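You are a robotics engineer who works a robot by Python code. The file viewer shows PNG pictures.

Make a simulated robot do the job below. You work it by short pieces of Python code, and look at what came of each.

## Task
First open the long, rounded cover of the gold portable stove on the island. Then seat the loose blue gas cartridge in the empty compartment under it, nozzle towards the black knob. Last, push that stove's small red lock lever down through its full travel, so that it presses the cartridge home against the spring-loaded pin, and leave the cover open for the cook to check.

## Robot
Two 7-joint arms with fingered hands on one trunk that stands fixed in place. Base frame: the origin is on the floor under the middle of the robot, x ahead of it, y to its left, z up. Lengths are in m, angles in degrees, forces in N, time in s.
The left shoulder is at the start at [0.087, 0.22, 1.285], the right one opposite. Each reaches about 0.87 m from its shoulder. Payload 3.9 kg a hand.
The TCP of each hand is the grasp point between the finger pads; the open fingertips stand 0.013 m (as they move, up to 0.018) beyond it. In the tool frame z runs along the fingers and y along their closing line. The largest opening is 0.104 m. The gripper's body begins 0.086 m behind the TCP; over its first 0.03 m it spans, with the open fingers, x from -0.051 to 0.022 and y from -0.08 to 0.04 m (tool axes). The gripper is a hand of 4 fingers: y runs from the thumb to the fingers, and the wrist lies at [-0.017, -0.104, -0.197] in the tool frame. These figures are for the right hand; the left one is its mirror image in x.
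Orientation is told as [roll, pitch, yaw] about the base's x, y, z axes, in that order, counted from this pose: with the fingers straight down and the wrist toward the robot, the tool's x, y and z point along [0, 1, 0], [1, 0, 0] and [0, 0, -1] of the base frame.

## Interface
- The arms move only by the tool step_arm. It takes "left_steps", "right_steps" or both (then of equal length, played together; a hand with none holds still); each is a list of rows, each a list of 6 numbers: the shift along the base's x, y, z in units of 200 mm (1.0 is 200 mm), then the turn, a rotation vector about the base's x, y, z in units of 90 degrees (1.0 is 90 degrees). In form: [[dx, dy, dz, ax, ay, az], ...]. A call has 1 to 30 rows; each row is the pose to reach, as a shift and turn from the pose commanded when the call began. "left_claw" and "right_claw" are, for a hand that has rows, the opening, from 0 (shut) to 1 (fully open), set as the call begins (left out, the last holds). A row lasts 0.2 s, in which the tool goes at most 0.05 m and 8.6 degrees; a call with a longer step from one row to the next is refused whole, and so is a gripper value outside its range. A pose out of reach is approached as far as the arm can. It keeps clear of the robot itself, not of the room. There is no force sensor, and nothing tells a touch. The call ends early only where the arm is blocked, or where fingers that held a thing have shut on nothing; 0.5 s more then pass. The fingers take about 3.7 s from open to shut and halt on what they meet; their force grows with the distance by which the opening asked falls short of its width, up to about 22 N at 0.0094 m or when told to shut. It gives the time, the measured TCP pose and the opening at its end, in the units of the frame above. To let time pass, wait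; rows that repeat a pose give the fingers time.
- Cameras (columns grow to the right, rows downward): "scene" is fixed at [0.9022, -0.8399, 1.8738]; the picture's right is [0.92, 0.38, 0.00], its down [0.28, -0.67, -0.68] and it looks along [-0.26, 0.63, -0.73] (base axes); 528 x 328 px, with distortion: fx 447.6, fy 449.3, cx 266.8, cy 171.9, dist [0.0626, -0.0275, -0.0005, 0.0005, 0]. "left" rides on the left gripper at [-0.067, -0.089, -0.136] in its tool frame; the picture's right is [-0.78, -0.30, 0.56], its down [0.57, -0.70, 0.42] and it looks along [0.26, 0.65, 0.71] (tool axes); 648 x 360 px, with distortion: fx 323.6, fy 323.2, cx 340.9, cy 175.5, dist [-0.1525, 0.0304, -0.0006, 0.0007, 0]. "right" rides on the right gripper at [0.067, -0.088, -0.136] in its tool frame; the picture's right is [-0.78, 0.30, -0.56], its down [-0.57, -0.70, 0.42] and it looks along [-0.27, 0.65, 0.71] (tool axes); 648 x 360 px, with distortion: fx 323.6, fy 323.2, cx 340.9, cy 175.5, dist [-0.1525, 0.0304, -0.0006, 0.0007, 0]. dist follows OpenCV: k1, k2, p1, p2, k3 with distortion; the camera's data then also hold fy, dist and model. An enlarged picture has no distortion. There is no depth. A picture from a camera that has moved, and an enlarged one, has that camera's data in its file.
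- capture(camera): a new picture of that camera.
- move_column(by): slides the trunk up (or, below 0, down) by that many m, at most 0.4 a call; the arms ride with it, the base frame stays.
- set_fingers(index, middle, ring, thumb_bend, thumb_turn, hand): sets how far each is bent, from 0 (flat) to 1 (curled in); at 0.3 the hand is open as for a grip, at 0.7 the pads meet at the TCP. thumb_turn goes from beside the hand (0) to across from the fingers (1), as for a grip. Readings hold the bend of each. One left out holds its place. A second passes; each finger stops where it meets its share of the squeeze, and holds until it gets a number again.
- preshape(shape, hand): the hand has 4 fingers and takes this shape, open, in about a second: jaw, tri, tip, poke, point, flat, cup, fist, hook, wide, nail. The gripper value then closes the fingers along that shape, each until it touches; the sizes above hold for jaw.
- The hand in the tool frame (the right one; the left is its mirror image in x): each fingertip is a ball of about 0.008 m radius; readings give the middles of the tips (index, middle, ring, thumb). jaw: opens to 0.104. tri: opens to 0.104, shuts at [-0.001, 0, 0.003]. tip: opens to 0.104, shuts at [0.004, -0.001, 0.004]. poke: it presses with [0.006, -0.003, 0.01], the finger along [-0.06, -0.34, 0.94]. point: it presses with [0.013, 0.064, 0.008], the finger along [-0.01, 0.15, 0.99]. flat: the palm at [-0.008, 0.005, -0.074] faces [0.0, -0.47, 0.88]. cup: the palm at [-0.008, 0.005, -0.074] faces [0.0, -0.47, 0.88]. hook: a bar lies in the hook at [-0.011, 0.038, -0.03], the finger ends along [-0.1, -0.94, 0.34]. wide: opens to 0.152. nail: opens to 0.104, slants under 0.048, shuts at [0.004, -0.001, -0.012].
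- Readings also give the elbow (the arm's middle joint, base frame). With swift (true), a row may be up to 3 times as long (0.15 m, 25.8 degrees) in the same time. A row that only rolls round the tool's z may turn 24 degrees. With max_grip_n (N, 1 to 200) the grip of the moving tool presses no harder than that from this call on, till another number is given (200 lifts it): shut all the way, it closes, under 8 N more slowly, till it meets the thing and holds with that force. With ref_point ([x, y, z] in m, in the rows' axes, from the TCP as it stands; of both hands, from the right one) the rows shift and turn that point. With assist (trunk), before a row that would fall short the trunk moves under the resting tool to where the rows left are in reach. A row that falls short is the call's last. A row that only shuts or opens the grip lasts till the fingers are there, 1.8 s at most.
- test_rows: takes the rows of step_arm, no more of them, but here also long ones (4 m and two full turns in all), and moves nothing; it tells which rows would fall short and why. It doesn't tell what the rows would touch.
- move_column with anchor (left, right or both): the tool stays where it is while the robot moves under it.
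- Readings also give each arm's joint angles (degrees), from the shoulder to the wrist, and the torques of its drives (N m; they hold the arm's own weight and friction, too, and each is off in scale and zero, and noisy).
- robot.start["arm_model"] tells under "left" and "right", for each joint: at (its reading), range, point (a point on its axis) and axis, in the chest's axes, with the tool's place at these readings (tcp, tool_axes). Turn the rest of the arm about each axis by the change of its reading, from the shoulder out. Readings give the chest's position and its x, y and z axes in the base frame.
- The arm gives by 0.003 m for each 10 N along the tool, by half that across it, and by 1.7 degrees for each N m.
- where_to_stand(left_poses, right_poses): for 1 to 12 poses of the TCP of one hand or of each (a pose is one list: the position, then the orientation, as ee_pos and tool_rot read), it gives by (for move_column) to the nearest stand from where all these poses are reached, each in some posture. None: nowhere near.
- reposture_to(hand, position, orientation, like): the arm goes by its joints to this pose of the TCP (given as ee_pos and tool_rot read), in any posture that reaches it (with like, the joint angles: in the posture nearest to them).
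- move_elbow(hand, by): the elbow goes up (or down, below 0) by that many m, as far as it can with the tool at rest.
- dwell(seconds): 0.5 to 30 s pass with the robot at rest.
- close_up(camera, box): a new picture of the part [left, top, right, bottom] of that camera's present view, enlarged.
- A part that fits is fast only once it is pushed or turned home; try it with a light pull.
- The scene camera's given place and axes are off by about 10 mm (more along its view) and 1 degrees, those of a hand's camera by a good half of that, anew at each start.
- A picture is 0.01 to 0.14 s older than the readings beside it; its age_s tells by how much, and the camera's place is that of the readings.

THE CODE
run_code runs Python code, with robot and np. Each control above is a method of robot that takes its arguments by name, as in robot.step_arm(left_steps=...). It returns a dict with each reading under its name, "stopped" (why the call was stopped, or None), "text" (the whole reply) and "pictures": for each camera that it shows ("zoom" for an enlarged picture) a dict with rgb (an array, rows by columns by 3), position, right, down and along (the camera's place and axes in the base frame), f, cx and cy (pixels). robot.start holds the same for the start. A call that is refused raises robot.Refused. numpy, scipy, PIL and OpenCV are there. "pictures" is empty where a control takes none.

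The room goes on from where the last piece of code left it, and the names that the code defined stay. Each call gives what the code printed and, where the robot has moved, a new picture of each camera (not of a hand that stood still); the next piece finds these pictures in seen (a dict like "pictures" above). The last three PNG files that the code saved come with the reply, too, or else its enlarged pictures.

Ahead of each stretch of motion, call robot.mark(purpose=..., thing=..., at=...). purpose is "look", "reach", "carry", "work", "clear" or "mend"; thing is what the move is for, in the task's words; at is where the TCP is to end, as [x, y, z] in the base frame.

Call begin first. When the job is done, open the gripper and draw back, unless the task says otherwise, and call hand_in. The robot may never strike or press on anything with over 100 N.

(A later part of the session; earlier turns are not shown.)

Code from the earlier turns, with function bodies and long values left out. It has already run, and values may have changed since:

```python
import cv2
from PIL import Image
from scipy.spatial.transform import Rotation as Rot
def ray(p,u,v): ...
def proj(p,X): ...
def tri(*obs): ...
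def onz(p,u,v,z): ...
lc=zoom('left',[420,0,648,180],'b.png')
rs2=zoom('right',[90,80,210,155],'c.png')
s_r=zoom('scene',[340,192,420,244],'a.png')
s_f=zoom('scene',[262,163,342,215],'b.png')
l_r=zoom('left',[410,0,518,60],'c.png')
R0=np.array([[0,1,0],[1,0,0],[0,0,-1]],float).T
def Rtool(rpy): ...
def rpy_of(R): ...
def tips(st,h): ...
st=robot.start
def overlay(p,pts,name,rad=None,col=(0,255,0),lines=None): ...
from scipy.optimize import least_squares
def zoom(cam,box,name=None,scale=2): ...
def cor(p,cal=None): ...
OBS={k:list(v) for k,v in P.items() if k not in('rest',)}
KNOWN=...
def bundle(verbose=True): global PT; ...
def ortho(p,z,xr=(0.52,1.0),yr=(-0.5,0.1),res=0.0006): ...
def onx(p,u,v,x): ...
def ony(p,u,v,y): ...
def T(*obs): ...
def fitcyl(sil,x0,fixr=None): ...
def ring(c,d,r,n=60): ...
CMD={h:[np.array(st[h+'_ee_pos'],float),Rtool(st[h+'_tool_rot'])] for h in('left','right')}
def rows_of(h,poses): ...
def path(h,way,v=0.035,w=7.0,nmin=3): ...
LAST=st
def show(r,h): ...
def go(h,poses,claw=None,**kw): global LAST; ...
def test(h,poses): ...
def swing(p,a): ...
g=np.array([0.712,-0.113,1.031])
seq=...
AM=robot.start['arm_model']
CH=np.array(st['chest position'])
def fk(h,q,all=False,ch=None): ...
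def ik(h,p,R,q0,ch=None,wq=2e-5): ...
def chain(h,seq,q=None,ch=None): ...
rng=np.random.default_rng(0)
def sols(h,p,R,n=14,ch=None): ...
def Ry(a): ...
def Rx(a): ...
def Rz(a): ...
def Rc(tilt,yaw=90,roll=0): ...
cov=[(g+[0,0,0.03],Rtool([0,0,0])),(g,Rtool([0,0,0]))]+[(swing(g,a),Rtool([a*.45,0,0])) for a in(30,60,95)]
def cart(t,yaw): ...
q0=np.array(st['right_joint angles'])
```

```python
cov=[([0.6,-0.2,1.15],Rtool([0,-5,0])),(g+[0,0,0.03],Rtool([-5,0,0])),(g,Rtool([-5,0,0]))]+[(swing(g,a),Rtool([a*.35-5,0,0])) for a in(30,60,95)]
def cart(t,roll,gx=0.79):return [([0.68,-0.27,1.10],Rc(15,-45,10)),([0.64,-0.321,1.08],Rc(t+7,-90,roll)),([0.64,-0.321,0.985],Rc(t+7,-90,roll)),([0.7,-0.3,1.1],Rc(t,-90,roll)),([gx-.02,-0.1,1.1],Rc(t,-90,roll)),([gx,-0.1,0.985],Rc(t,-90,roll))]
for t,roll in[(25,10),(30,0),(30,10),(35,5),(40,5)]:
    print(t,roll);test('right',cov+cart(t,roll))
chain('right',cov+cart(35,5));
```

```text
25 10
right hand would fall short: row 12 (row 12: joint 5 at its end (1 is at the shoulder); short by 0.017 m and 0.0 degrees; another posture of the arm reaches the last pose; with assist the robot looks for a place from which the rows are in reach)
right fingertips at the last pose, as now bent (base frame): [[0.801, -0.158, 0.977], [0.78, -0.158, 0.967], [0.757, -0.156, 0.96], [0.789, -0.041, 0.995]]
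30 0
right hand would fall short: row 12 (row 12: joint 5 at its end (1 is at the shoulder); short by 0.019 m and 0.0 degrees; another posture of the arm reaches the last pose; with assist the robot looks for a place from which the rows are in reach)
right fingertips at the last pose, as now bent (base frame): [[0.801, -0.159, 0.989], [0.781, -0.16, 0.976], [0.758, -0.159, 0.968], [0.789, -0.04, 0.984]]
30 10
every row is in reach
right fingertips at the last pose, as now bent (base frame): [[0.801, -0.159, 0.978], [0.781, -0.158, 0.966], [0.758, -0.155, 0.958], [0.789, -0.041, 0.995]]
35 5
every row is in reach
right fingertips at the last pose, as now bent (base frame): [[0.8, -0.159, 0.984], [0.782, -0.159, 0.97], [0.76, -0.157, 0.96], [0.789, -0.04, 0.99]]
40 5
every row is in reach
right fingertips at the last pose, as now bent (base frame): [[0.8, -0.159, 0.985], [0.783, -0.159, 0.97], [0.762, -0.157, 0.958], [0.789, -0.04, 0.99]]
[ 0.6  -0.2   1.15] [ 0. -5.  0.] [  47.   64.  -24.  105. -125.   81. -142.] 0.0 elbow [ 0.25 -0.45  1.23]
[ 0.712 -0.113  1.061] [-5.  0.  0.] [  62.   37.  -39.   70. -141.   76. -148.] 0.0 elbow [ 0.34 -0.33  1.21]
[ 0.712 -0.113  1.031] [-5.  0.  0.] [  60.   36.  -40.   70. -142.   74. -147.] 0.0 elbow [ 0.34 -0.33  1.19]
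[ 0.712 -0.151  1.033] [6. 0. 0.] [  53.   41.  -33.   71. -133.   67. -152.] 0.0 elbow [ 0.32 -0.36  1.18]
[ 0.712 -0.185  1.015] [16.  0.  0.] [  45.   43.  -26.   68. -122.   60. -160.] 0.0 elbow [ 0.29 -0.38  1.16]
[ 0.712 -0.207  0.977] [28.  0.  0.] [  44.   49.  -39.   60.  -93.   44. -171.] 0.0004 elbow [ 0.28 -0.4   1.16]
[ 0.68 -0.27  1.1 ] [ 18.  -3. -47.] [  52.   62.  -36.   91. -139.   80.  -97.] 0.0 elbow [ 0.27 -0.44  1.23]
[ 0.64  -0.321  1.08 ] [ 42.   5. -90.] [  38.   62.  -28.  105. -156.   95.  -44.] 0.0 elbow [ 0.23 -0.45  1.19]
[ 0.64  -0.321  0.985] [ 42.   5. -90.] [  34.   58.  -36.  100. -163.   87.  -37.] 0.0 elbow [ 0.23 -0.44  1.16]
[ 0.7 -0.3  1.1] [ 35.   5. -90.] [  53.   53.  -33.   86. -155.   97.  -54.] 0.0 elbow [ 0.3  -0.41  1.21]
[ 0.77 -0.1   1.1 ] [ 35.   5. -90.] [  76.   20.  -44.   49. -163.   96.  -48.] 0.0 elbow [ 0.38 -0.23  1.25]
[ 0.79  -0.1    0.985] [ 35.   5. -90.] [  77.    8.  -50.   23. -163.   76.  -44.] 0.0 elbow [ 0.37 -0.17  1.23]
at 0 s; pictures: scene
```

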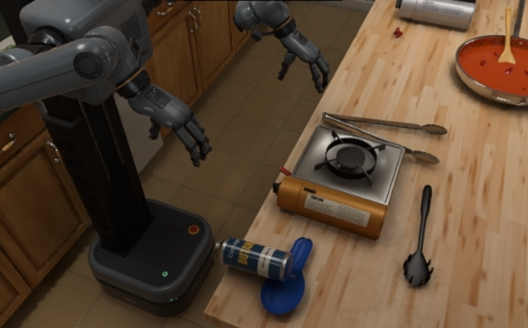

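```python
for dz in(0,-0.06,-0.10):
    ch=CH+[0,0,dz];print('dz',dz)
    for t,roll in[(25,5),(30,5),(35,5),(35,0)]:
        q,e=ik('right',np.array([0.8,-0.1,0.985]),Rc(t,-90,roll),np.array([76,20,-50,49,-155,96,-48.]),ch);print('  R',t,roll,q.round(0),round(e,4))
    for t,roll in[(35,0),(40,0),(45,0),(40,-10)]:
        q,e=ik('left',np.array([0.8,-0.1,0.985]),Rc(t,-90,roll),np.array([76,10,-50,49,70,-70,-90.]),ch);print('  L',t,roll,q.round(0),round(e,4))
for pit in(0,-10):
    cov=[([0.6,-0.2,1.15],Rtool([0,-5,0])),(g+[0,0,0.03],Rtool([0,pit,0])),(g,Rtool([0,pit,0]))]+[(swing(g,a),Rx(a*.3)@Rtool([0,pit,0])) for a in(30,60,95)]
    chain('right',cov,ch=CH+[0,0,-0.08])
```

```text
dz 0
  R 25 5 [  83.    4.  -42.    8. -163.   72.  -56.] 0.0179
  R 30 5 [  82.    4.  -45.    8. -163.   70.  -51.] 0.01
  R 35 5 [  82.    3.  -48.    8. -163.   69.  -46.] 0.0028
  R 35 0 [  82.    2.  -53.    8. -163.   70.  -45.] 0.0076
  L 35 0 [ 80.   0. -58.  21.  91. -35. -81.] 0.015
  L 40 0 [ 79.  -0. -58.  21.  90. -32. -83.] 0.0062
  L 45 0 [ 72.   0. -46.  29.  70. -31. -80.] 0.0
  L 40 -10 [ 75.   0. -41.  21.  91. -33. -95.] 0.0037
dz -0.06
  R 25 5 [  88.    5.  -39.    8. -163.   77.  -59.] 0.011
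  R 30 5 [  87.    5.  -42.    8. -163.   76.  -55.] 0.0025
  R 35 5 [  81.   11.  -48.   25. -162.   81.  -47.] 0.0
  R 35 0 [  85.    6.  -51.   16. -163.   79.  -48.] 0.0001
  L 35 0 [ 85.   1. -56.  21.  90. -41. -79.] 0.0067
  L 40 0 [ 78.   3. -44.  31.  70. -41. -74.] 0.0
  L 45 0 [ 71.   5. -43.  42.  60. -39. -69.] 0.0
  L 40 -10 [ 72.   6. -37.  38.  73. -39. -77.] 0.0
dz -0.1
  R 25 5 [  91.    6.  -38.    8. -163.   81.  -61.] 0.0086
  R 30 5 [  89.    7.  -41.   13. -163.   81.  -57.] 0.0001
  R 35 5 [  83.   14.  -48.   30. -160.   85.  -49.] 0.0
  R 35 0 [  85.   10.  -49.   25. -163.   85.  -50.] 0.0
  L 35 0 [ 88.   2. -54.  21.  90. -45. -77.] 0.0037
  L 40 0 [ 78.   5. -43.  37.  67. -45. -69.] 0.0
  L 45 0 [ 73.   7. -42.  46.  58. -43. -65.] 0.0
  L 40 -10 [ 72.   8. -37.  44.  70. -42. -71.] 0.0
[ 0.6  -0.2   1.15] [ 0. -5.  0.] [  57.   65.  -23.  101. -119.   88. -145.] 0.0 elbow [ 0.27 -0.44  1.18]
[ 0.712 -0.113  1.061] [0. 0. 0.] [  68.   40.  -36.   70. -133.   80. -149.] 0.0 elbow [ 0.35 -0.34  1.16]
[ 0.712 -0.113  1.031] [0. 0. 0.] [  65.   40.  -37.   71. -134.   77. -148.] 0.0 elbow [ 0.35 -0.34  1.15]
[ 0.712 -0.151  1.033] [9. 0. 0.] [  58.   45.  -31.   72. -126.   73. -152.] 0.0 elbow [ 0.32 -0.37  1.13]
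[ 0.712 -0.185  1.015] [18.  0.  0.] [  51.   47.  -24.   70. -118.   67. -158.] 0.0 elbow [ 0.3  -0.39  1.11]
[ 0.712 -0.207  0.977] [29.  0.  0.] [  43.   44.  -18.   66. -109.   60. -167.] 0.0 elbow [ 0.28 -0.39  1.07]
[ 0.6  -0.2   1.15] [ 0. -5.  0.] [  57.   65.  -23.  101. -119.   88. -145.] 0.0 elbow [ 0.27 -0.44  1.18]
[ 0.712 -0.113  1.061] [  0. -10.   0.] [  63.   44.  -36.   81. -139.   74. -142.] 0.0 elbow [ 0.33 -0.36  1.15]
[ 0.712 -0.113  1.031] [  0. -10.   0.] [  60.   44.  -37.   82. -140.   72. -141.] 0.0 elbow [ 0.33 -0.36  1.13]
[ 0.712 -0.151  1.033] [  9. -10.  -2.] [  53.   49.  -31.   82. -132.   65. -144.] 0.0 elbow [ 0.31 -0.39  1.12]
[ 0.712 -0.185  1.015] [ 18. -10.  -3.] [  45.   51.  -25.   80. -123.   57. -150.] 0.0 elbow [ 0.28 -0.41  1.1 ]
[ 0.712 -0.207  0.977] [29. -9. -5.] [  37.   49.  -20.   75. -113.   48. -159.] 0.0 elbow [ 0.25 -0.41  1.07]
at 0 s; pictures: none, as the robot has not moved
```

```python
robot.mark(purpose='reach',thing='black tab on the stove cover',at=[0.712,-0.113,1.031])
r=robot.move_column(by=-0.10,anchor='left');print(r['text']);LAST=r
CH=np.array(r['chest position'])
CMD['right']=[np.array(r['right_ee_pos']),Rtool(r['right_tool_rot'])]
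r=robot.preshape(shape='tip',hand='right');show(r,'right')
ps=path('right',[([0.64,-0.165,1.115],Rtool([0,0,0])),([0.712,-0.113,1.062],Rtool([0,0,0]))])
r=go('right',ps,claw=0.42)
```

```text
time_s: 2.0
left_ee_pos: [0.5882, 0.1466, 1.1411]
left_tool_rot: [0.0, 0.1, 0.1]
left_width: 0.1037
left_shape: jaw
left_bend: [0.3, 0.3, 0.3, 0.3, 0.98]
left_fingertips: [[-0.012, 0.0593, 0.0031], [0.0103, 0.0602, 0.0044], [0.035, 0.0603, 0.0003], [0.0003, -0.0595, 0.0005]]
left_joint angles: [65.9, 60.8, -39.0, 117.3, 61.9, -95.5, 60.8]
left_joint torques: [14.42, 5.17, 9.78, -0.67, -1.32, 0.34, 0.08]
left_elbow: [0.3024, 0.4187, 1.1756]
right_ee_pos: [0.4777, -0.2876, 1.1473]
right_tool_rot: [0.1, -0.1, 0.0]
right_width: 0.1039
right_shape: jaw
right_bend: [0.3, 0.3, 0.3, 0.3, 0.98]
right_fingertips: [[0.0121, 0.0582, 0.0028], [-0.01, 0.0599, 0.0038], [-0.0352, 0.0595, 0.0005], [0.0005, -0.0598, -0.0004]]
right_joint angles: [12.0, 104.2, 12.6, 113.7, -85.0, 73.5, -149.1]
right_joint torques: [8.21, 9.57, 8.02, -3.44, 0.36, -0.46, 0.09]
right_elbow: [0.1029, -0.5003, 1.2582]
trunk travel left (down, up): [-0.63, 0.31]
chest position: [0.0011, 0.0002, 1.1757]
chest axes: [[1.0, 0.0, -0.0003], [0.0, 1.0, 0.0001], [0.0003, -0.0001, 1.0]]
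t 2.9 stopped None
  ee_pos [0.4775, -0.2875, 1.1472]
  tool_rot [0.1, -0.1, 0.0]
  width 0.0984
  bend [0.32, 0.92, 0.94, 0.3, 0.98]
  fingertips [[0.012, 0.058, 0.0031], [-0.01, -0.0029, -0.0435], [-0.0302, -0.0067, -0.0523], [0.0005, -0.0598, -0.0004]]
  joint angles [12.0, 104.2, 12.6, 113.8, -85.0, 73.5, -149.1]
  joint torques [7.48, 9.44, 7.79, -3.2, 0.34, -0.58, 0.1]
  elbow [0.1053, -0.5005, 1.262]
t 5.9 stopped None
  ee_pos [0.7114, -0.1122, 1.0607]
  tool_rot [0.0, 0.0, 0.0]
  width 0.0425
  bend [0.54, 0.93, 0.95, 0.54, 1.0]
  fingertips [[0.0097, 0.029, 0.0039], [-0.0112, -0.003, -0.0461], [-0.0303, -0.0068, -0.054], [-0.0001, -0.0297, 0.0029]]
  joint angles [73.9, 44.5, -44.6, 69.5, -124.7, 78.2, -146.3]
  joint torques [18.0, 6.24, 8.68, 2.17, 0.25, -0.59, 0.14]
  elbow [0.3548, -0.3416, 1.176]
  cmd [ 0.712 -0.113  1.062] [-0.  0.  0.] rows 10
at 6 s; pictures: scene, right
```

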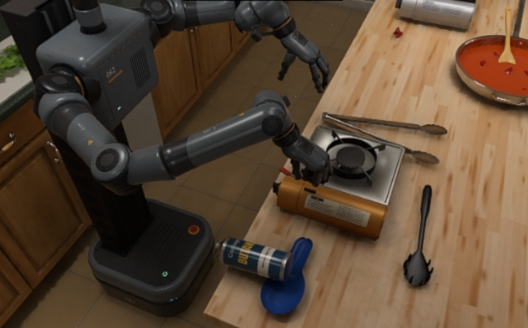

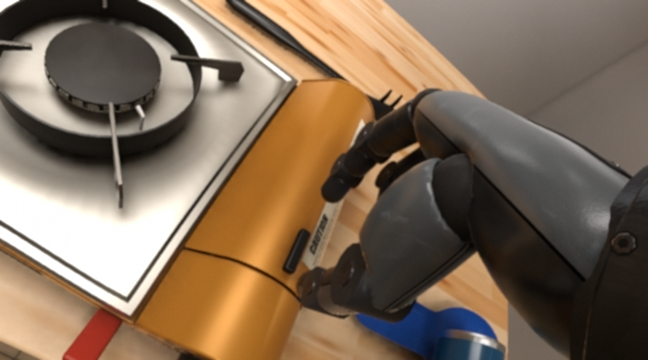

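```python
t1=tips(LAST,'right')
r1=zoom('right',[220,160,420,325],'a.png')
s1=zoom('scene',[265,150,355,215],'b.png')
r1w=zoom('right',[40,40,420,360],'c.png')
overlay(cor(r1),t1[[0,3]],'a.png',0.008,lines=[np.array([PT['tabF'],PT['tabB']]),np.array([PT['labelTL'],PT['labelTR']])])
overlay(cor(s1),t1[[0,3]],'b.png',0.008,lines=[np.array([PT['tabF'],PT['tabB']])])
ks=['innerFR','innerBR','trayFR','suppFR','suppBR','suppFRin','suppBRin','spark','labelTL','suppBLin']
overlay(cor(r1w),[PT[k] for k in ks],'c.png')
for k in ks:print(k,proj(cor(r1w),PT[k]).round(0))
print(t1,proj(cor(r1),t1),proj(cor(s1),t1))
```

```text
innerFR [[356. 564.]]
innerBR [[698. 123.]]
trayFR [[357. 600.]]
suppFR [[350. 369.]]
suppBR [[595. 124.]]
suppFRin [[325. 157.]]
suppBRin [[457.  68.]]
spark [[387. 168.]]
labelTL [[720. 464.]]
suppBLin [[291. -53.]]
[[ 0.7404 -0.1025  1.0568]
 [ 0.7084 -0.1234  1.1068]
 [ 0.7046 -0.1425  1.1147]
 [ 0.6817 -0.1123  1.0578]] [[ 715.11226095  130.83042916]
 [1021.73072217  267.81479469]
 [1195.94881615  365.79527757]
 [ 636.10112538  527.0095013 ]] [[663.19604868 323.19096089]
 [522.00522696 200.92860868]
 [480.89543369 228.54830064]
 [419.45348927 278.90644666]]
at 6 s; pictures: a.png, b.png, c.png
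```

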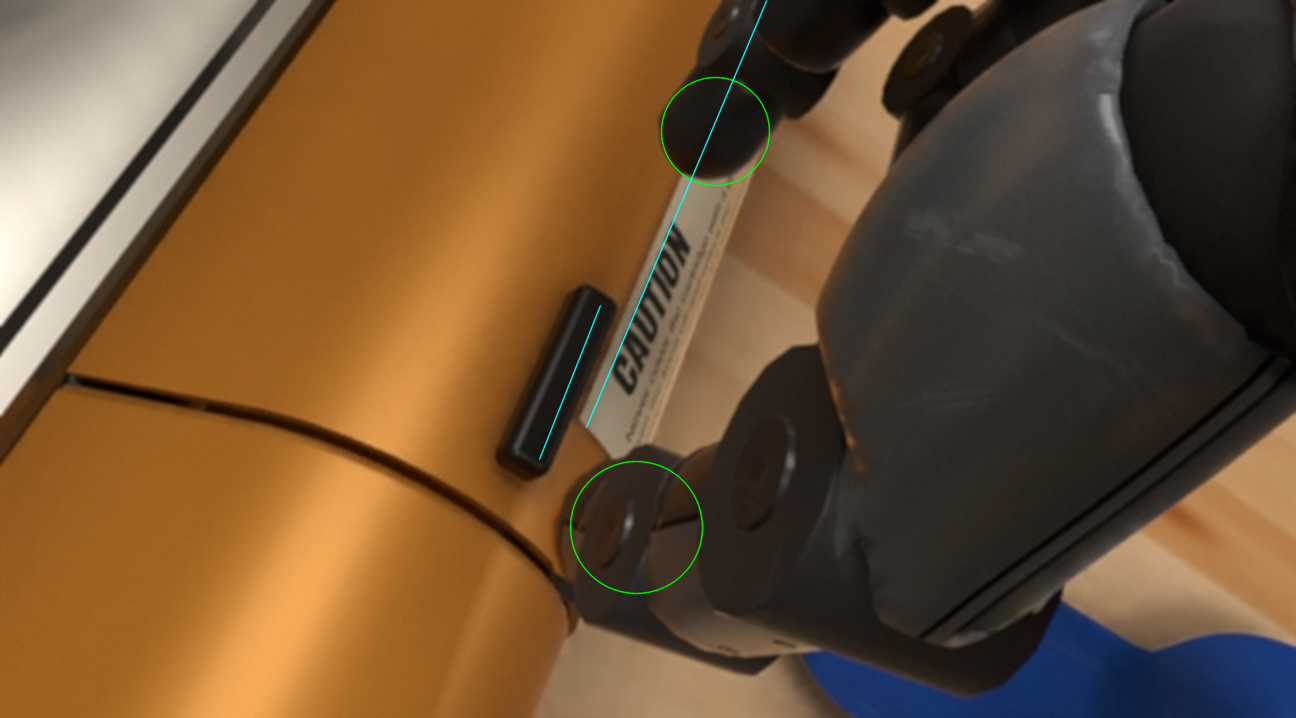

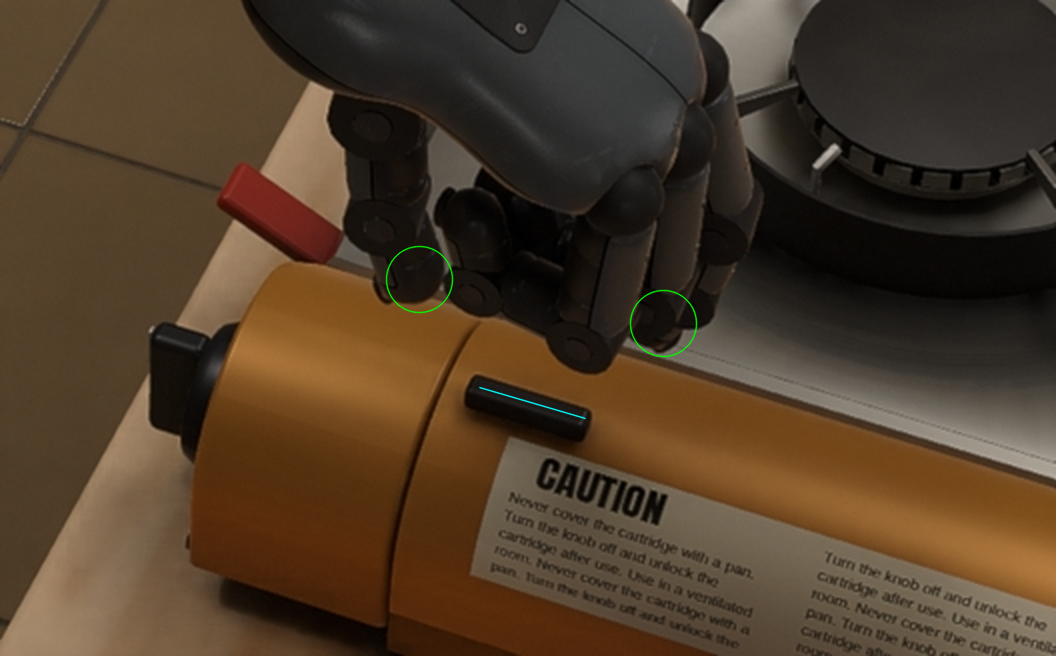

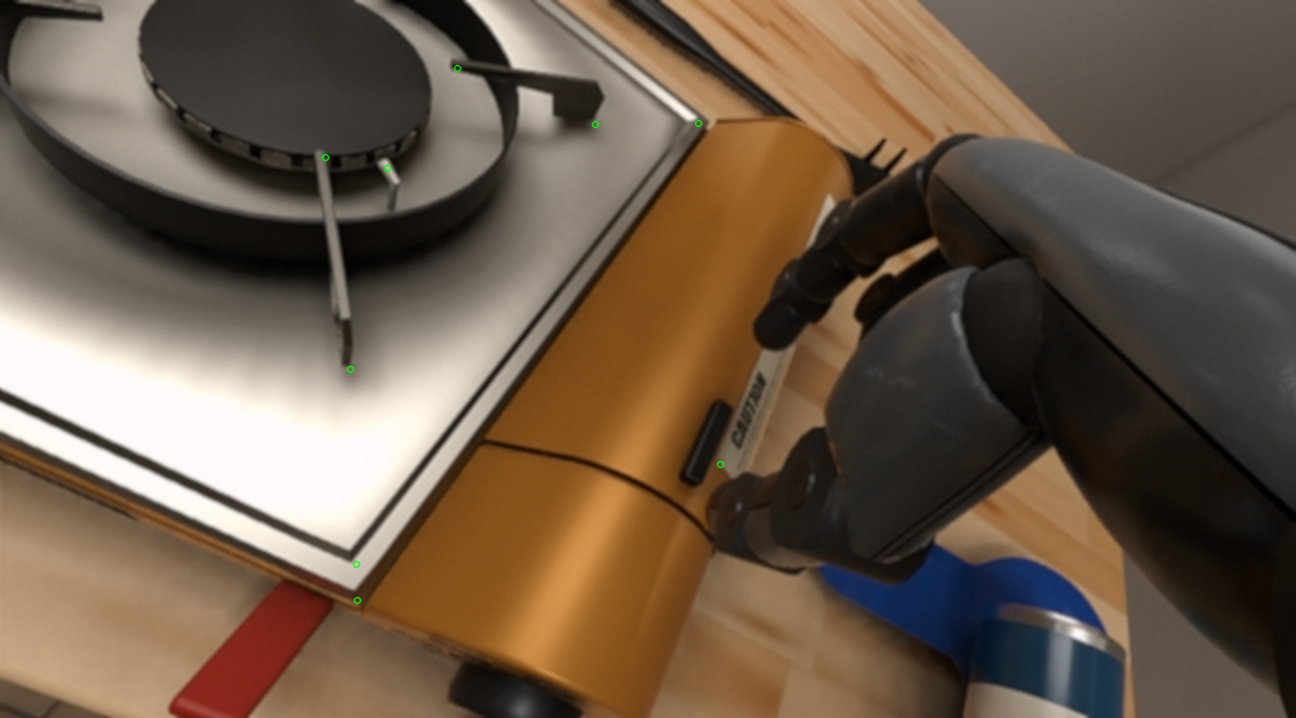

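```python
for k,uv in dict(innerFR=(353,560),innerBR=(695,122),trayFR=(354,593),suppFR=(346,365),suppBR=(592,121),suppFRin=(320,152),suppBRin=(453,61),spark=(382,162)).items():OBS[k].append((r1w,)+uv)
OBS['labelTL'].append((r1,579,419))
OBS['seam']=[(r1,68,380),(lc,685,413)]
KNOWN+=[(r1,713,125,t1[0]),(s1,413,272,t1[3]),(s1,660,316,t1[0])]
bundle()
# tab box fit by overlay
def box(c,h,rx=0):
    c=np.array(c);L=[]
    for ax in range(3):
        o=[i for i in range(3) if i!=ax]
        for a in(-1,1):
            for b in(-1,1):
                e=np.zeros((2,3));e[:,ax]=[-1,1];e[:,o[0]]=a;e[:,o[1]]=b;L.append(c+(e*h)@Rx(rx).T)
    return L
tc=(PT['tabF']+PT['tabB'])/2
L=box(tc-[0,0,0.003],[0.015,0.0035,0.003])
def crop(p,b,s=3):
    q=dict(p);q['rgb']=np.array(Image.fromarray(p['rgb']).crop(b).resize(((b[2]-b[0])*s,(b[3]-b[1])*s),Image.LANCZOS));q['f']=p['f']*s;q['cx']=(p['cx']-b[0]+.5)*s-.5;q['cy']=(p['cy']-b[1]+.5)*s-.5
    if 'fy' in p:q['fy']=p['fy']*s
    return q
overlay(cor(crop(r1,(430,260,700,500))),[],'a.png',lines=L);overlay(cor(crop(lc,(720,20,980,190))),[],'b.png',lines=L);overlay(cor(crop(s_f,(500,260,760,430))),[],'c.png',lines=L)
```

```text
scene [ 3.7 -7.1  9.4] [-0.03 -0.33 -0.16]
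left [ 0.5 -3.4  7.1] [-0.21 -0.54  0.17]
right [ 6.4  2.8 -3.4] [0.63 0.16 0.4 ]
tabF [ 0.6995 -0.109   1.0211] [0.0004, 0.0004, 0.0005]
tabB [ 0.7269 -0.1081  1.0208] [0.0003, 0.0006, 0.0004]
levL [ 0.6045 -0.0285  0.9842] [0.0008, 0.001, 0.0014]
levR [ 0.604  -0.0413  0.9851] [0.0003, 0.0004, 0.0004]
trayFR [ 0.6371 -0.0452  0.9771] [0.0008, 0.001, 0.0009, 0.0005]
trayBR [ 0.9001 -0.0445  0.9771] [0.0003, 0.0004, 0.0004]
knobm [ 0.6087 -0.1005  0.994 ] [0.0002, 0.0003, 0.0002]
spark [0.7517 0.0354 0.9909] [0.0006, 0.0002, 0.0003, 0.0005]
labelTL [ 0.7106 -0.1162  1.015 ] [0.0001, 0.0, 0.0001]
labelTR [ 0.8686 -0.1162  1.015 ] [0.0002, 0.0002]
labelBL [ 0.711  -0.14    0.9883] [0.0003, 0.0003]
labelBR [ 0.8683 -0.1398  0.9881] [0.0001, 0.0001]
innerFR [ 0.6442 -0.0394  0.9777] [0.0004, 0.0002, 0.0004, 0.0003]
innerBR [ 0.8947 -0.0387  0.9777] [0.0002, 0.0006, 0.0001, 0.0007]
pin [ 0.6338 -0.1347  0.9594] [0.0006, 0.0009, 0.0012]
suppFR [ 6.906e-01 -5.000e-04  9.754e-01] [0.0003, 0.0005, 0.0002, 0.0]
suppBR [ 8.479e-01 -2.000e-04  9.754e-01] [0.0003, 0.0004, 0.0003]
suppFL [0.6913 0.1571 0.9757] [0.0002, 0.0002]
suppFLin [0.7363 0.1108 1.    ] [0.0004, 0.0004]
suppBRin [0.8024 0.0458 0.9999] [0.0001, 0.0003, 0.0006, 0.001]
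suppBLin [0.8022 0.1116 1.    ] [0.0, 0.0]
suppFRin [0.7366 0.0456 0.9999] [0.0006, 0.0003, 0.0004, 0.0002]
tong [0.6385 0.2556 0.9652] [0.0004, 0.0004]
brandR [0.6345 0.0133 0.9517] [0.0002, 0.0002]
C [ 0.6042 -0.3449  0.9971] [0.0005, 0.0005]
n [ 0.6052 -0.3031  1.0031] [0.0001, 0.0001]
g [ 0.6849 -0.2996  1.011 ] [0.0, 0.0]
hnd1 [ 0.586  -0.0911  0.6595] [0.0001, 0.0001]
hnd1b [ 0.5834 -0.0903  0.6078] [0.0004, 0.0004]
hnd2 [ 0.5868 -0.0988  0.82  ] [0.0001, 0.0001]
seam [ 0.6903 -0.0499  0.977 ] [0.0002, 0.0002]
known [0.0011, 0.0004, 0.0006, 0.0005, 0.0012, 0.001, 0.0002, 0.0014, 0.0005, 0.0012, 0.0004, 0.0002, 0.0012, 0.0013]
at 6 s; pictures: a.png, b.png, c.png
```

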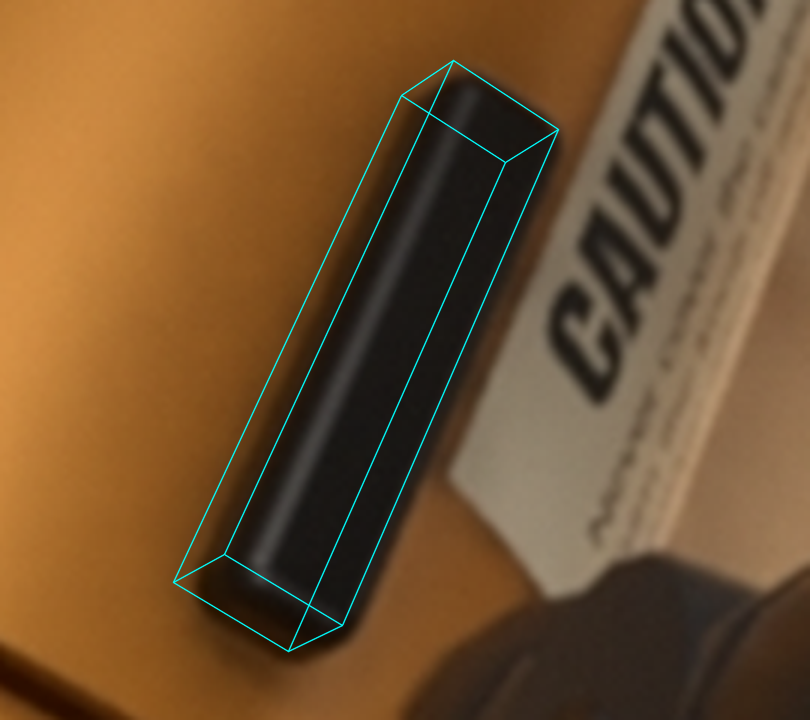

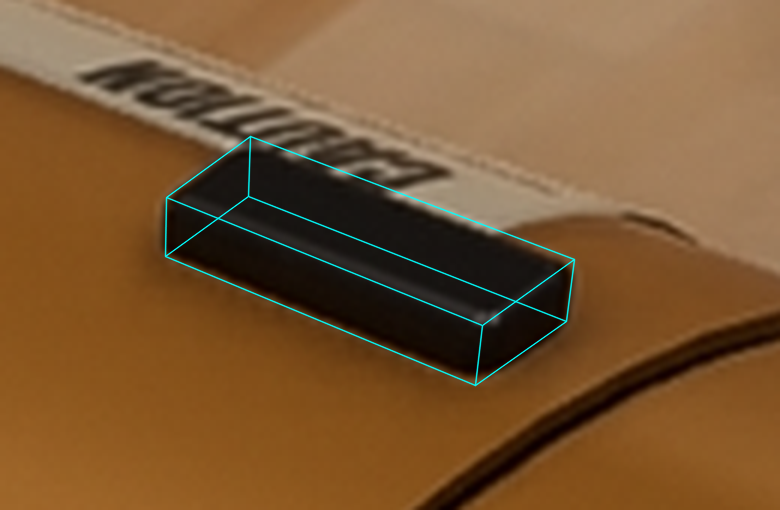

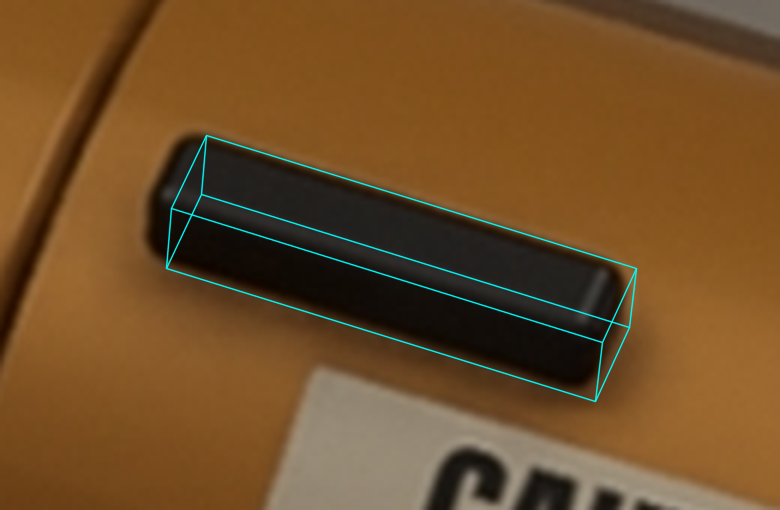

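```python
H=np.array([0,-0.1347,0.9595])
Rg=Rtool([0,-1.2,-11]);mid=np.array([0.0045,0,0.0035])
gm=np.array([0.7128,-0.1088,1.0252]);off=np.array([-0.0005,0.0006,-0.0010])
pg=gm-Rg@mid-off
robot.mark(purpose='reach',thing='black tab on the stove cover',at=pg.round(4).tolist())
r=go('right',path('right',[(pg,Rg)],v=0.012),claw=0.38)
print(tips(r,'right'))
r=go('right',[(pg,Rg)],claw=0.0,max_grip_n=9)
print(tips(r,'right'))
r2=zoom('right',[260,160,400,325],'a.png')
l2=zoom('left',[530,0,648,70],'b.png')
```

```text
t 7.0 stopped None
  ee_pos [0.7116, -0.1124, 1.0296]
  tool_rot [0.2, -1.2, -10.9]
  width 0.0397
  bend [0.55, 0.93, 0.95, 0.55, 1.0]
  fingertips [[0.0085, 0.0264, 0.0038], [-0.0112, -0.0027, -0.0454], [-0.0303, -0.0068, -0.054], [-0.0002, -0.0287, 0.0026]]
  joint angles [71.9, 42.8, -46.0, 71.9, -132.7, 80.4, -132.6]
  joint torques [17.6, 5.16, 8.21, 1.92, 0.1, -0.53, 0.02]
  elbow [0.3524, -0.3389, 1.1579]
  cmd [ 0.7124 -0.1138  1.0297] [  0.   -1.2 -11. ] rows 3
[[ 0.73920537 -0.10904633  1.0263834 ]
 [ 0.70586865 -0.12286341  1.07489414]
 [ 0.69805064 -0.14083927  1.08333968]
 [ 0.68344135 -0.10717193  1.02639884]]
t 8.5 stopped None
  ee_pos [0.7116, -0.1125, 1.0313]
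  tool_rot [0.3, -1.4, -10.8]
  width 0.0248
  bend [0.65, 0.96, 0.98, 0.61, 1.0]
  fingertips [[0.0083, 0.0159, 0.0034], [-0.0111, -0.0035, -0.0517], [-0.03, -0.0072, -0.0587], [-0.0001, -0.016, 0.0017]]
  joint angles [72.0, 42.8, -45.9, 71.9, -132.7, 80.4, -132.7]
  joint torques [16.31, 5.45, 6.99, 1.46, 0.27, -0.07, 0.03]
  elbow [0.3515, -0.3396, 1.1624]
  cmd [ 0.7124 -0.1138  1.0297] [  0.   -1.2 -11. ] rows 1
[[ 0.72885284 -0.10732348  1.02833298]
 [ 0.70479303 -0.12277708  1.08284024]
 [ 0.69744571 -0.14065336  1.08964873]
 [ 0.69591184 -0.10960006  1.02920909]]
at 8 s; pictures: scene, right, a.png, b.png
```

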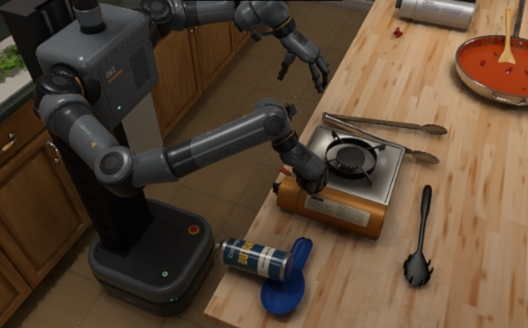

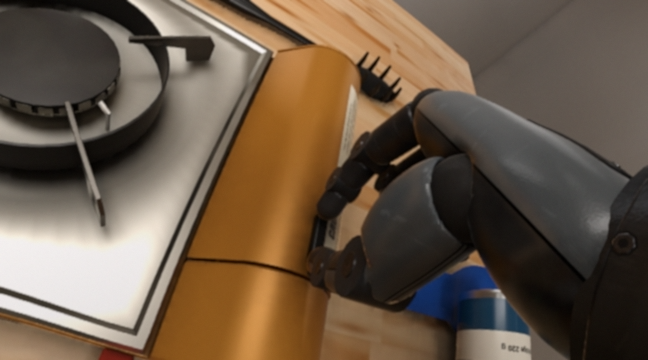

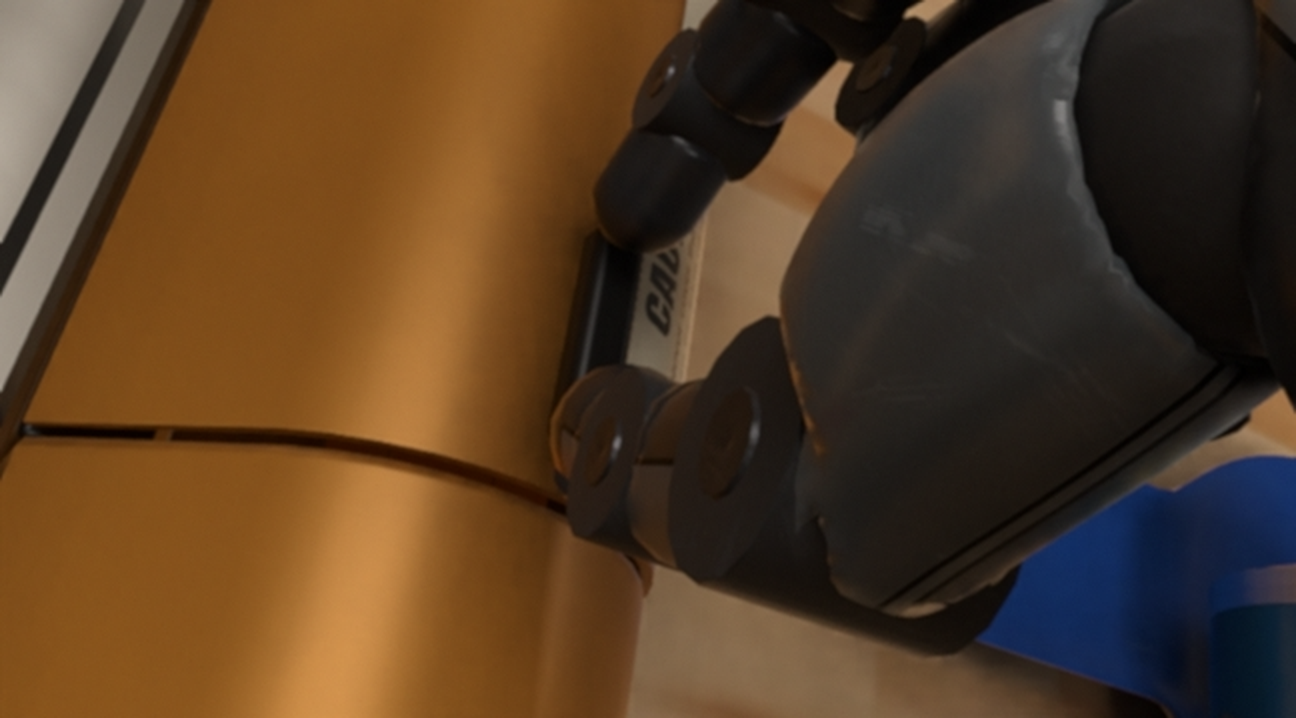

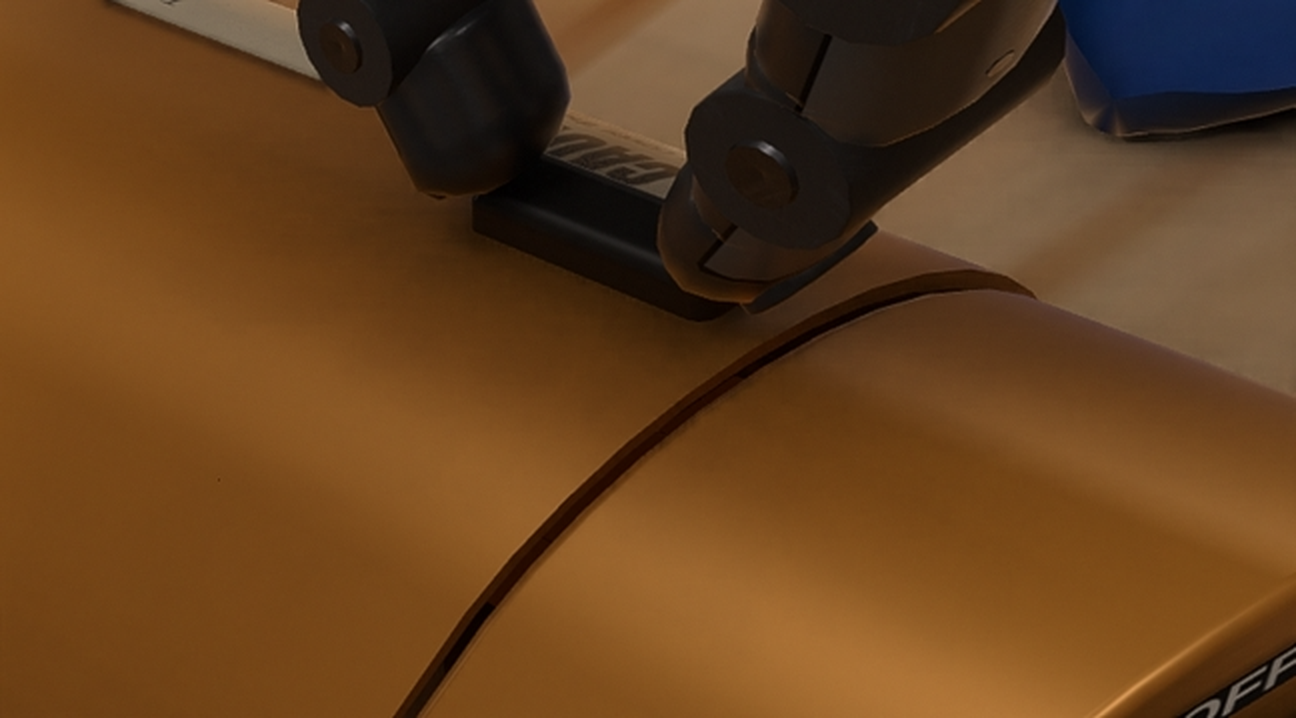

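```python
gc=pg+Rg@mid
def covpose(a,roll,dr=0):
    v=gc-H;v[0]=0;m=swing(gc+v/np.linalg.norm(v)*dr,a);R=Rx(roll)@Rg;return (m-R@mid,R)
ps=[covpose(a,a*0.65) for a in(2,6,11,17,23,28,32)]
test('right',ps+[covpose(60,30),covpose(95,38)])
robot.mark(purpose='work',thing='stove cover',at=covpose(95,38)[0].round(4).tolist())
r=go('right',ps)
print(tips(r,'right'))
r2=zoom('right',[160,100,420,340],'a.png')
s2=zoom('scene',[265,150,400,245],'b.png')
```

```text
every row is in reach
right fingertips at the last pose, as now bent (base frame): [[0.729, -0.203, 0.98], [0.705, -0.248, 1.013], [0.698, -0.267, 1.008], [0.696, -0.205, 0.979]]
t 10.4 stopped None
  ee_pos [0.7118, -0.1546, 1.0361]
  tool_rot [20.5, 2.3, -10.8]
  width 0.0221
  bend [0.65, 1.0, 1.0, 0.63, 1.0]
  fingertips [[0.0077, 0.0155, 0.0029], [-0.0109, -0.0018, -0.057], [-0.0298, -0.0053, -0.0636], [0.0002, -0.0142, 0.0014]]
  joint angles [60.0, 50.7, -34.8, 73.3, -117.3, 68.8, -136.7]
  joint torques [13.54, 6.01, 5.35, 2.62, 0.51, 0.47, -0.12]
  elbow [0.3186, -0.389, 1.1302]
  cmd [ 0.7124 -0.1539  1.0312] [ 20.4   2.8 -10.7] rows 7
[[ 0.72855418 -0.14941968  1.03545822]
 [ 0.70633394 -0.1842729   1.08570536]
 [ 0.69913114 -0.20327427  1.08540929]
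 [ 0.6979408  -0.15126637  1.03542957]]
at 10 s; pictures: scene, right, a.png, b.png
```

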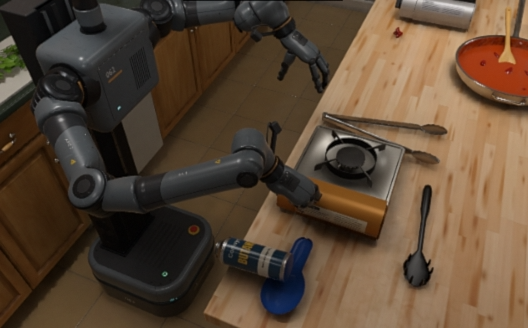

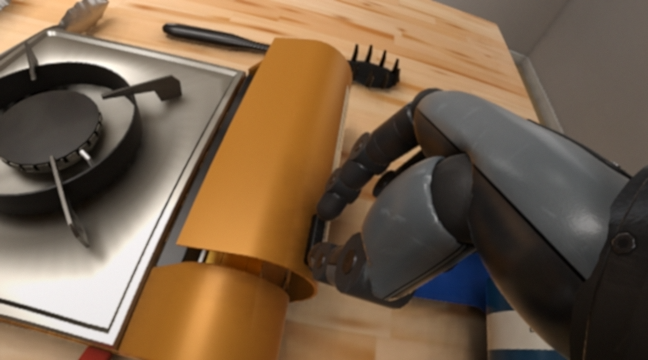

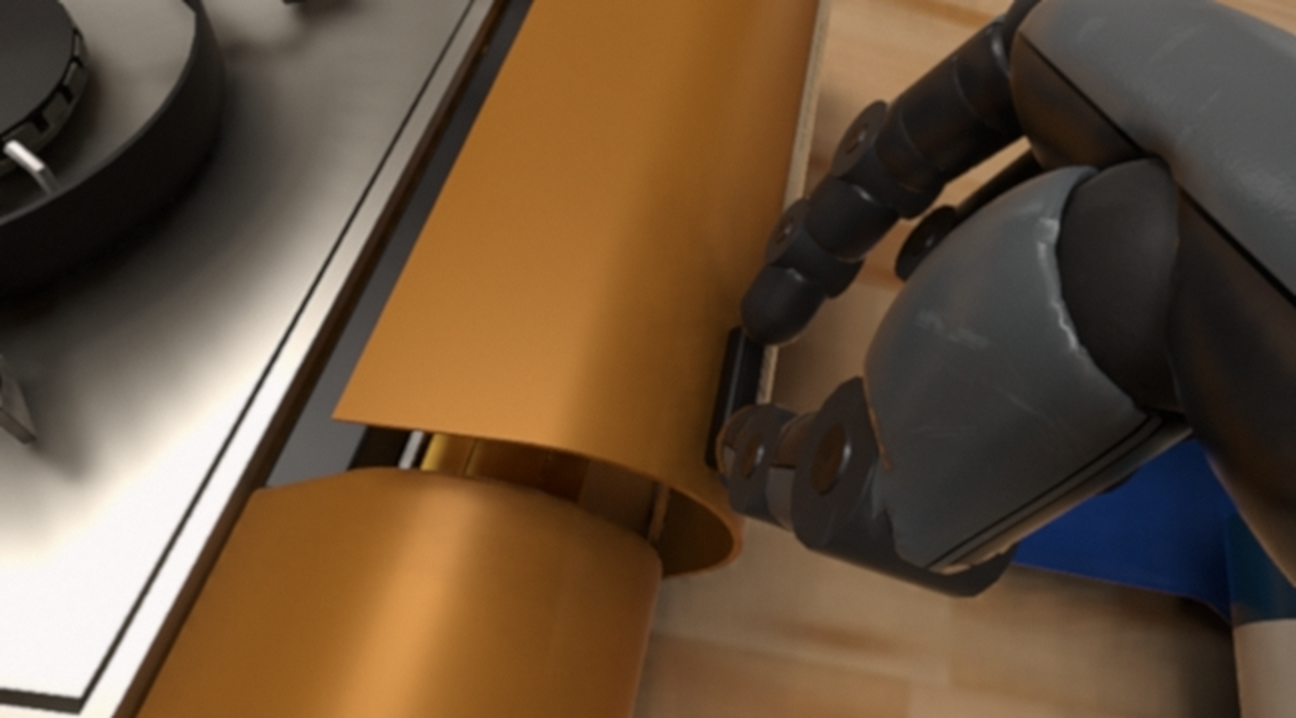

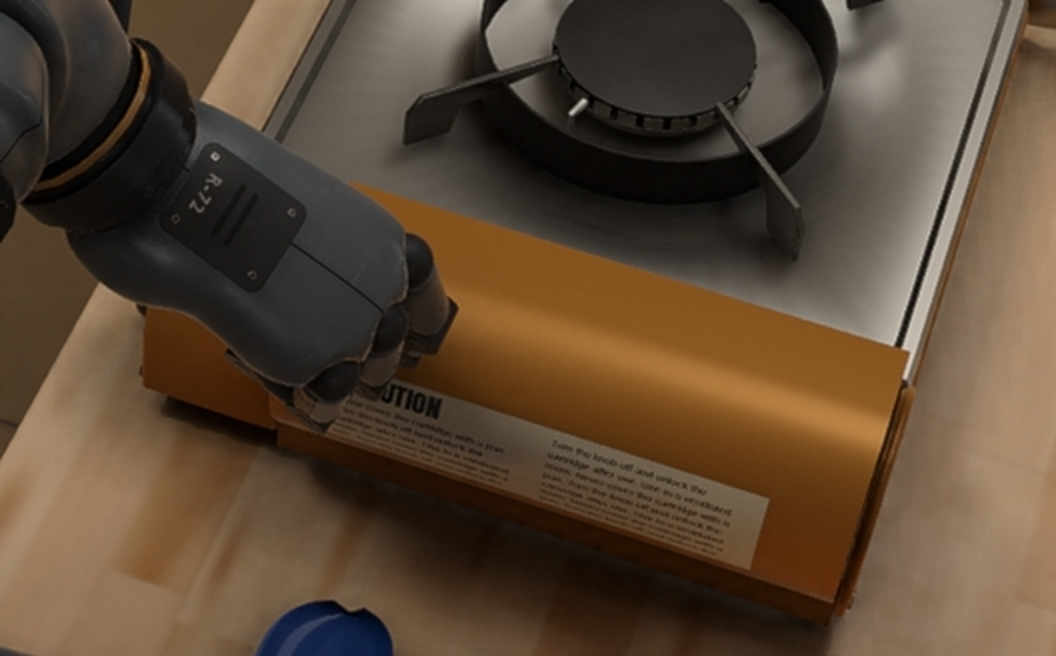

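```python
A=np.array([PT['labelTR'],PT['labelBR'],onx(l_r,464,226,0.897),[0.712,-0.1085,1.0288]])
print('free corner closed',T((l_r,464,226),(s_r,608,176),(r1w,716,120)))
print('free corner front',T((r2,333,418),(s2,345,181)))
pr=dict(seen['right']);pr['cam']='right'
print('free corner rear',T((pr,272,39),(s2,909,352)))
B=np.array([onx(s2,769,498,PT['labelTR'][0]),onx(s2,751,567,PT['labelBR'][0]),onx(s2,909,352,0.897),[0.712,-0.1503,1.0354]])
print(A,B,onx(r2,333,418,0.689),onx(r1,76,373,0.689),onx(lc,680,413,0.689))
print('stove still?',proj(cor(s2),[PT['suppFR'],PT['suppBR'],PT['pin']]))
l2=zoom('left',[440,0,648,130],'a.png')
```

```text
free corner closed (array([ 0.8994, -0.0482,  0.9798]), [0.0017, 0.0017, 0.0031])
free corner front (array([ 0.6889, -0.076 ,  1.0286]), [0.0002, 0.0002])
free corner rear (array([ 0.8984, -0.072 ,  1.0242]), [0.0001, 0.0001])
[[ 0.86862655 -0.1161782   1.0149754 ]
 [ 0.86834181 -0.13980737  0.98811079]
 [ 0.897      -0.0475      0.9795    ]
 [ 0.712      -0.1085      1.0288    ]] [[ 0.8686 -0.1505  1.02  ]
 [ 0.8683 -0.1419  0.9686]
 [ 0.897   0.2851  0.6233]
 [ 0.712  -0.1503  1.0354]] [ 0.689  -0.0759  1.0279] [ 0.689  -0.0503  0.9851] [ 0.689  -0.0474  0.9808]
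stove still? [[404.37493971 144.08928145]
 [795.05339952 259.44821224]
 [143.69137991 369.20942775]]
at 10 s; pictures: a.png
```

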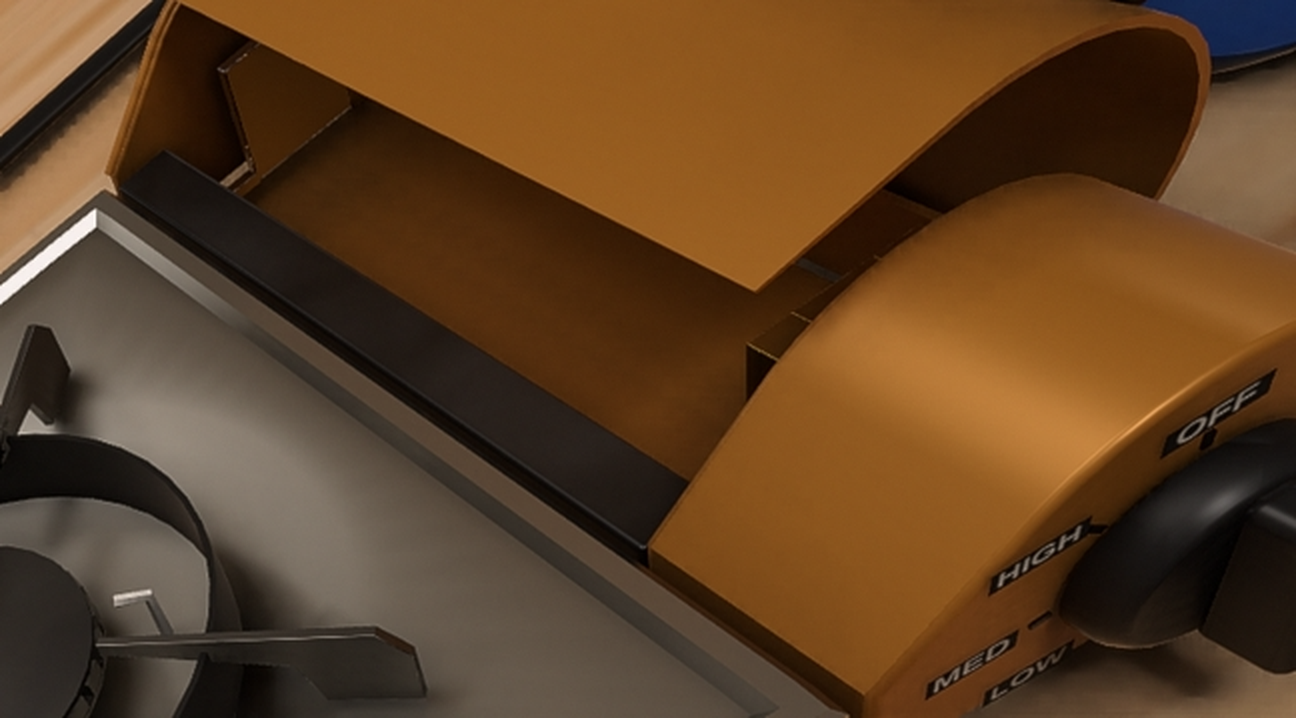

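```python
def perp(p,u,v,X):
    o,r=ray(cor(p),u,v);return np.cross(X-o,r)
def f(x):
    Hh=np.array([0,x[0],x[1]]);sw=lambda X:Hh+Rx(x[2])@(X-Hh);F=x[3:6];Bk=x[6:9]
    return np.concatenate([perp(s2,769,498,sw(PT['labelTR'])),perp(s2,751,567,sw(PT['labelBR'])),
      perp(r2,333,418,sw(F)),perp(l2,755,291,sw(F)),perp(r1,76,373,F),perp(lc,680,413,F),
      perp(pr,272,39,sw(Bk)),perp(s2,909,352,sw(Bk)),perp(l_r,464,226,Bk),perp(s_r,608,176,Bk),(F-Bk)[1:]])
s=least_squares(f,[-0.14,0.958,32,0.689,-0.048,0.98,0.897,-0.048,0.98]);print(s.x.round(4),(s.fun*1000).round(1))
print(ony(s_r,490,569,-0.142),ony(s_r,480,614,-0.142),ony(s_f,457,603,-0.142),ony(s_f,208,543,-0.142), onx(rs2,972,686,0.635))
```

```text
[-0.1402  0.9603 32.6093  0.691  -0.0496  0.978   0.8985 -0.0486  0.9779] [-0.4  0.   0.   1.1 -0.4 -0.4 -1.   0.5 -0.2 -0.2 -0.3  0.  -0.7 -0.3
 -0.2  0.8  0.2  0.4  0.2  0.3  0.5  0.   0.1  0.1  0.2 -0.4  0.5  0.1
 -0.  -0.  -1.   0.1]
[ 0.8991 -0.142   0.9652] [ 0.8998 -0.142   0.9505] [ 0.691  -0.142   0.9649] [ 0.6366 -0.142   0.9581] [ 0.635  -0.1405  0.9568]
at 10 s; pictures: none, as the robot has not moved
```

```python
H=np.array([0,-0.1405,0.960])
mid=np.array([0.004,0.0006,0.0022]);m0=np.array([0.7138,-0.1503,1.0354])
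def covpose(a,roll,dr):
    v=m0-H;v[0]=0;m=swing(m0+v/np.linalg.norm(v)*dr,a-32.6)-np.array([0,0.0006,-0.0008]);R=Rx(roll)@Rg;return (m-R@mid,R)
ps=[covpose(a,20.8+(a-32.6)*0.46,dr) for a,dr in[(35,-.003),(40,-.0025),(47,-.002),(55,-.0016),(63,-.0012),(71,-.001),(78,-.0008),(84,-.0008),(88,-.0008)]]
test('right',ps+[covpose(105,50,0)])
r=go('right',ps,claw=0.17)
print(tips(r,'right'))
r3=zoom('right',[100,30,460,360],'a.png')
s3=zoom('scene',[255,160,400,260],'b.png')
l3=zoom('left',[440,0,648,130],'c.png')
```

```text
every row is in reach
right fingertips at the last pose, as now bent (base frame): [[0.728, -0.214, 0.975], [0.706, -0.27, 1.002], [0.7, -0.287, 0.992], [0.698, -0.217, 0.974]]
time_s: 12.9
left_ee_pos: [0.5889, 0.1462, 1.1404]
left_tool_rot: [0.0, 0.0, 0.1]
left_width: 0.1037
left_shape: jaw
left_bend: [0.3, 0.3, 0.3, 0.3, 0.98]
left_fingertips: [[-0.012, 0.0593, 0.0031], [0.0103, 0.0602, 0.0044], [0.035, 0.0603, 0.0003], [0.0003, -0.0595, 0.0005]]
left_joint angles: [65.7, 60.9, -39.0, 117.5, 61.8, -95.4, 60.9]
left_joint torques: [13.54, 6.28, 10.23, -0.67, -1.35, 0.41, 0.03]
left_elbow: [0.3026, 0.4154, 1.1794]
right_ee_pos: [0.7112, -0.2113, 0.9946]
right_tool_rot: [45.2, 6.9, -8.3]
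right_width: 0.0172
right_shape: tip
right_bend: [0.65, 0.95, 0.96, 0.63, 1.0]
right_fingertips: [[0.008, 0.0143, 0.0039], [-0.011, -0.0029, -0.0494], [-0.0301, -0.0069, -0.0552], [-0.0005, -0.0158, 0.0022]]
right_joint angles: [42.1, 49.9, -21.3, 65.1, -93.5, 56.6, -154.8]
right_joint torques: [15.41, 8.93, 7.45, 4.16, 1.03, -0.44, 0.06]
right_elbow: [0.2699, -0.4137, 1.0668]
right joints allow a turn about the tool's z of: [90.0, -10.0]
trunk travel left (down, up): [-0.63, 0.31]
chest position: [0.0002, -0.0002, 1.1778]
chest axes: [[1.0, -0.0001, 0.0], [0.0001, 1.0, 0.0], [0.0, 0.0, 1.0]]
stopped in row 9 (right hand): the held thing left the tool; the commanded pose is now the measured one
t 12.9 stopped stopped in row 9 (right hand): the held thing left the tool; the commanded pose is now the measured one
  ee_pos [0.7112, -0.2113, 0.9946]
  tool_rot [45.2, 6.9, -8.3]
  width 0.0172
  bend [0.65, 0.95, 0.96, 0.63, 1.0]
  fingertips [[0.008, 0.0143, 0.0039], [-0.011, -0.0029, -0.0494], [-0.0301, -0.0069, -0.0552], [-0.0005, -0.0158, 0.0022]]
  joint angles [42.1, 49.9, -21.3, 65.1, -93.5, 56.6, -154.8]
  joint torques [15.41, 8.93, 7.45, 4.16, 1.03, -0.44, 0.06]
  elbow [0.2699, -0.4137, 1.0668]
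  cmd [ 0.7112 -0.2113  0.9946] [45.2  6.9 -8.3] rows 9
[[ 0.7268091  -0.20508376  0.99578933]
 [ 0.70538232 -0.25370814  1.02175647]
 [ 0.69779067 -0.27036069  1.01283965]
 [ 0.69562676 -0.20780658  0.99460698]]
at 13 s; pictures: scene, right, a.png, b.png, c.png
```

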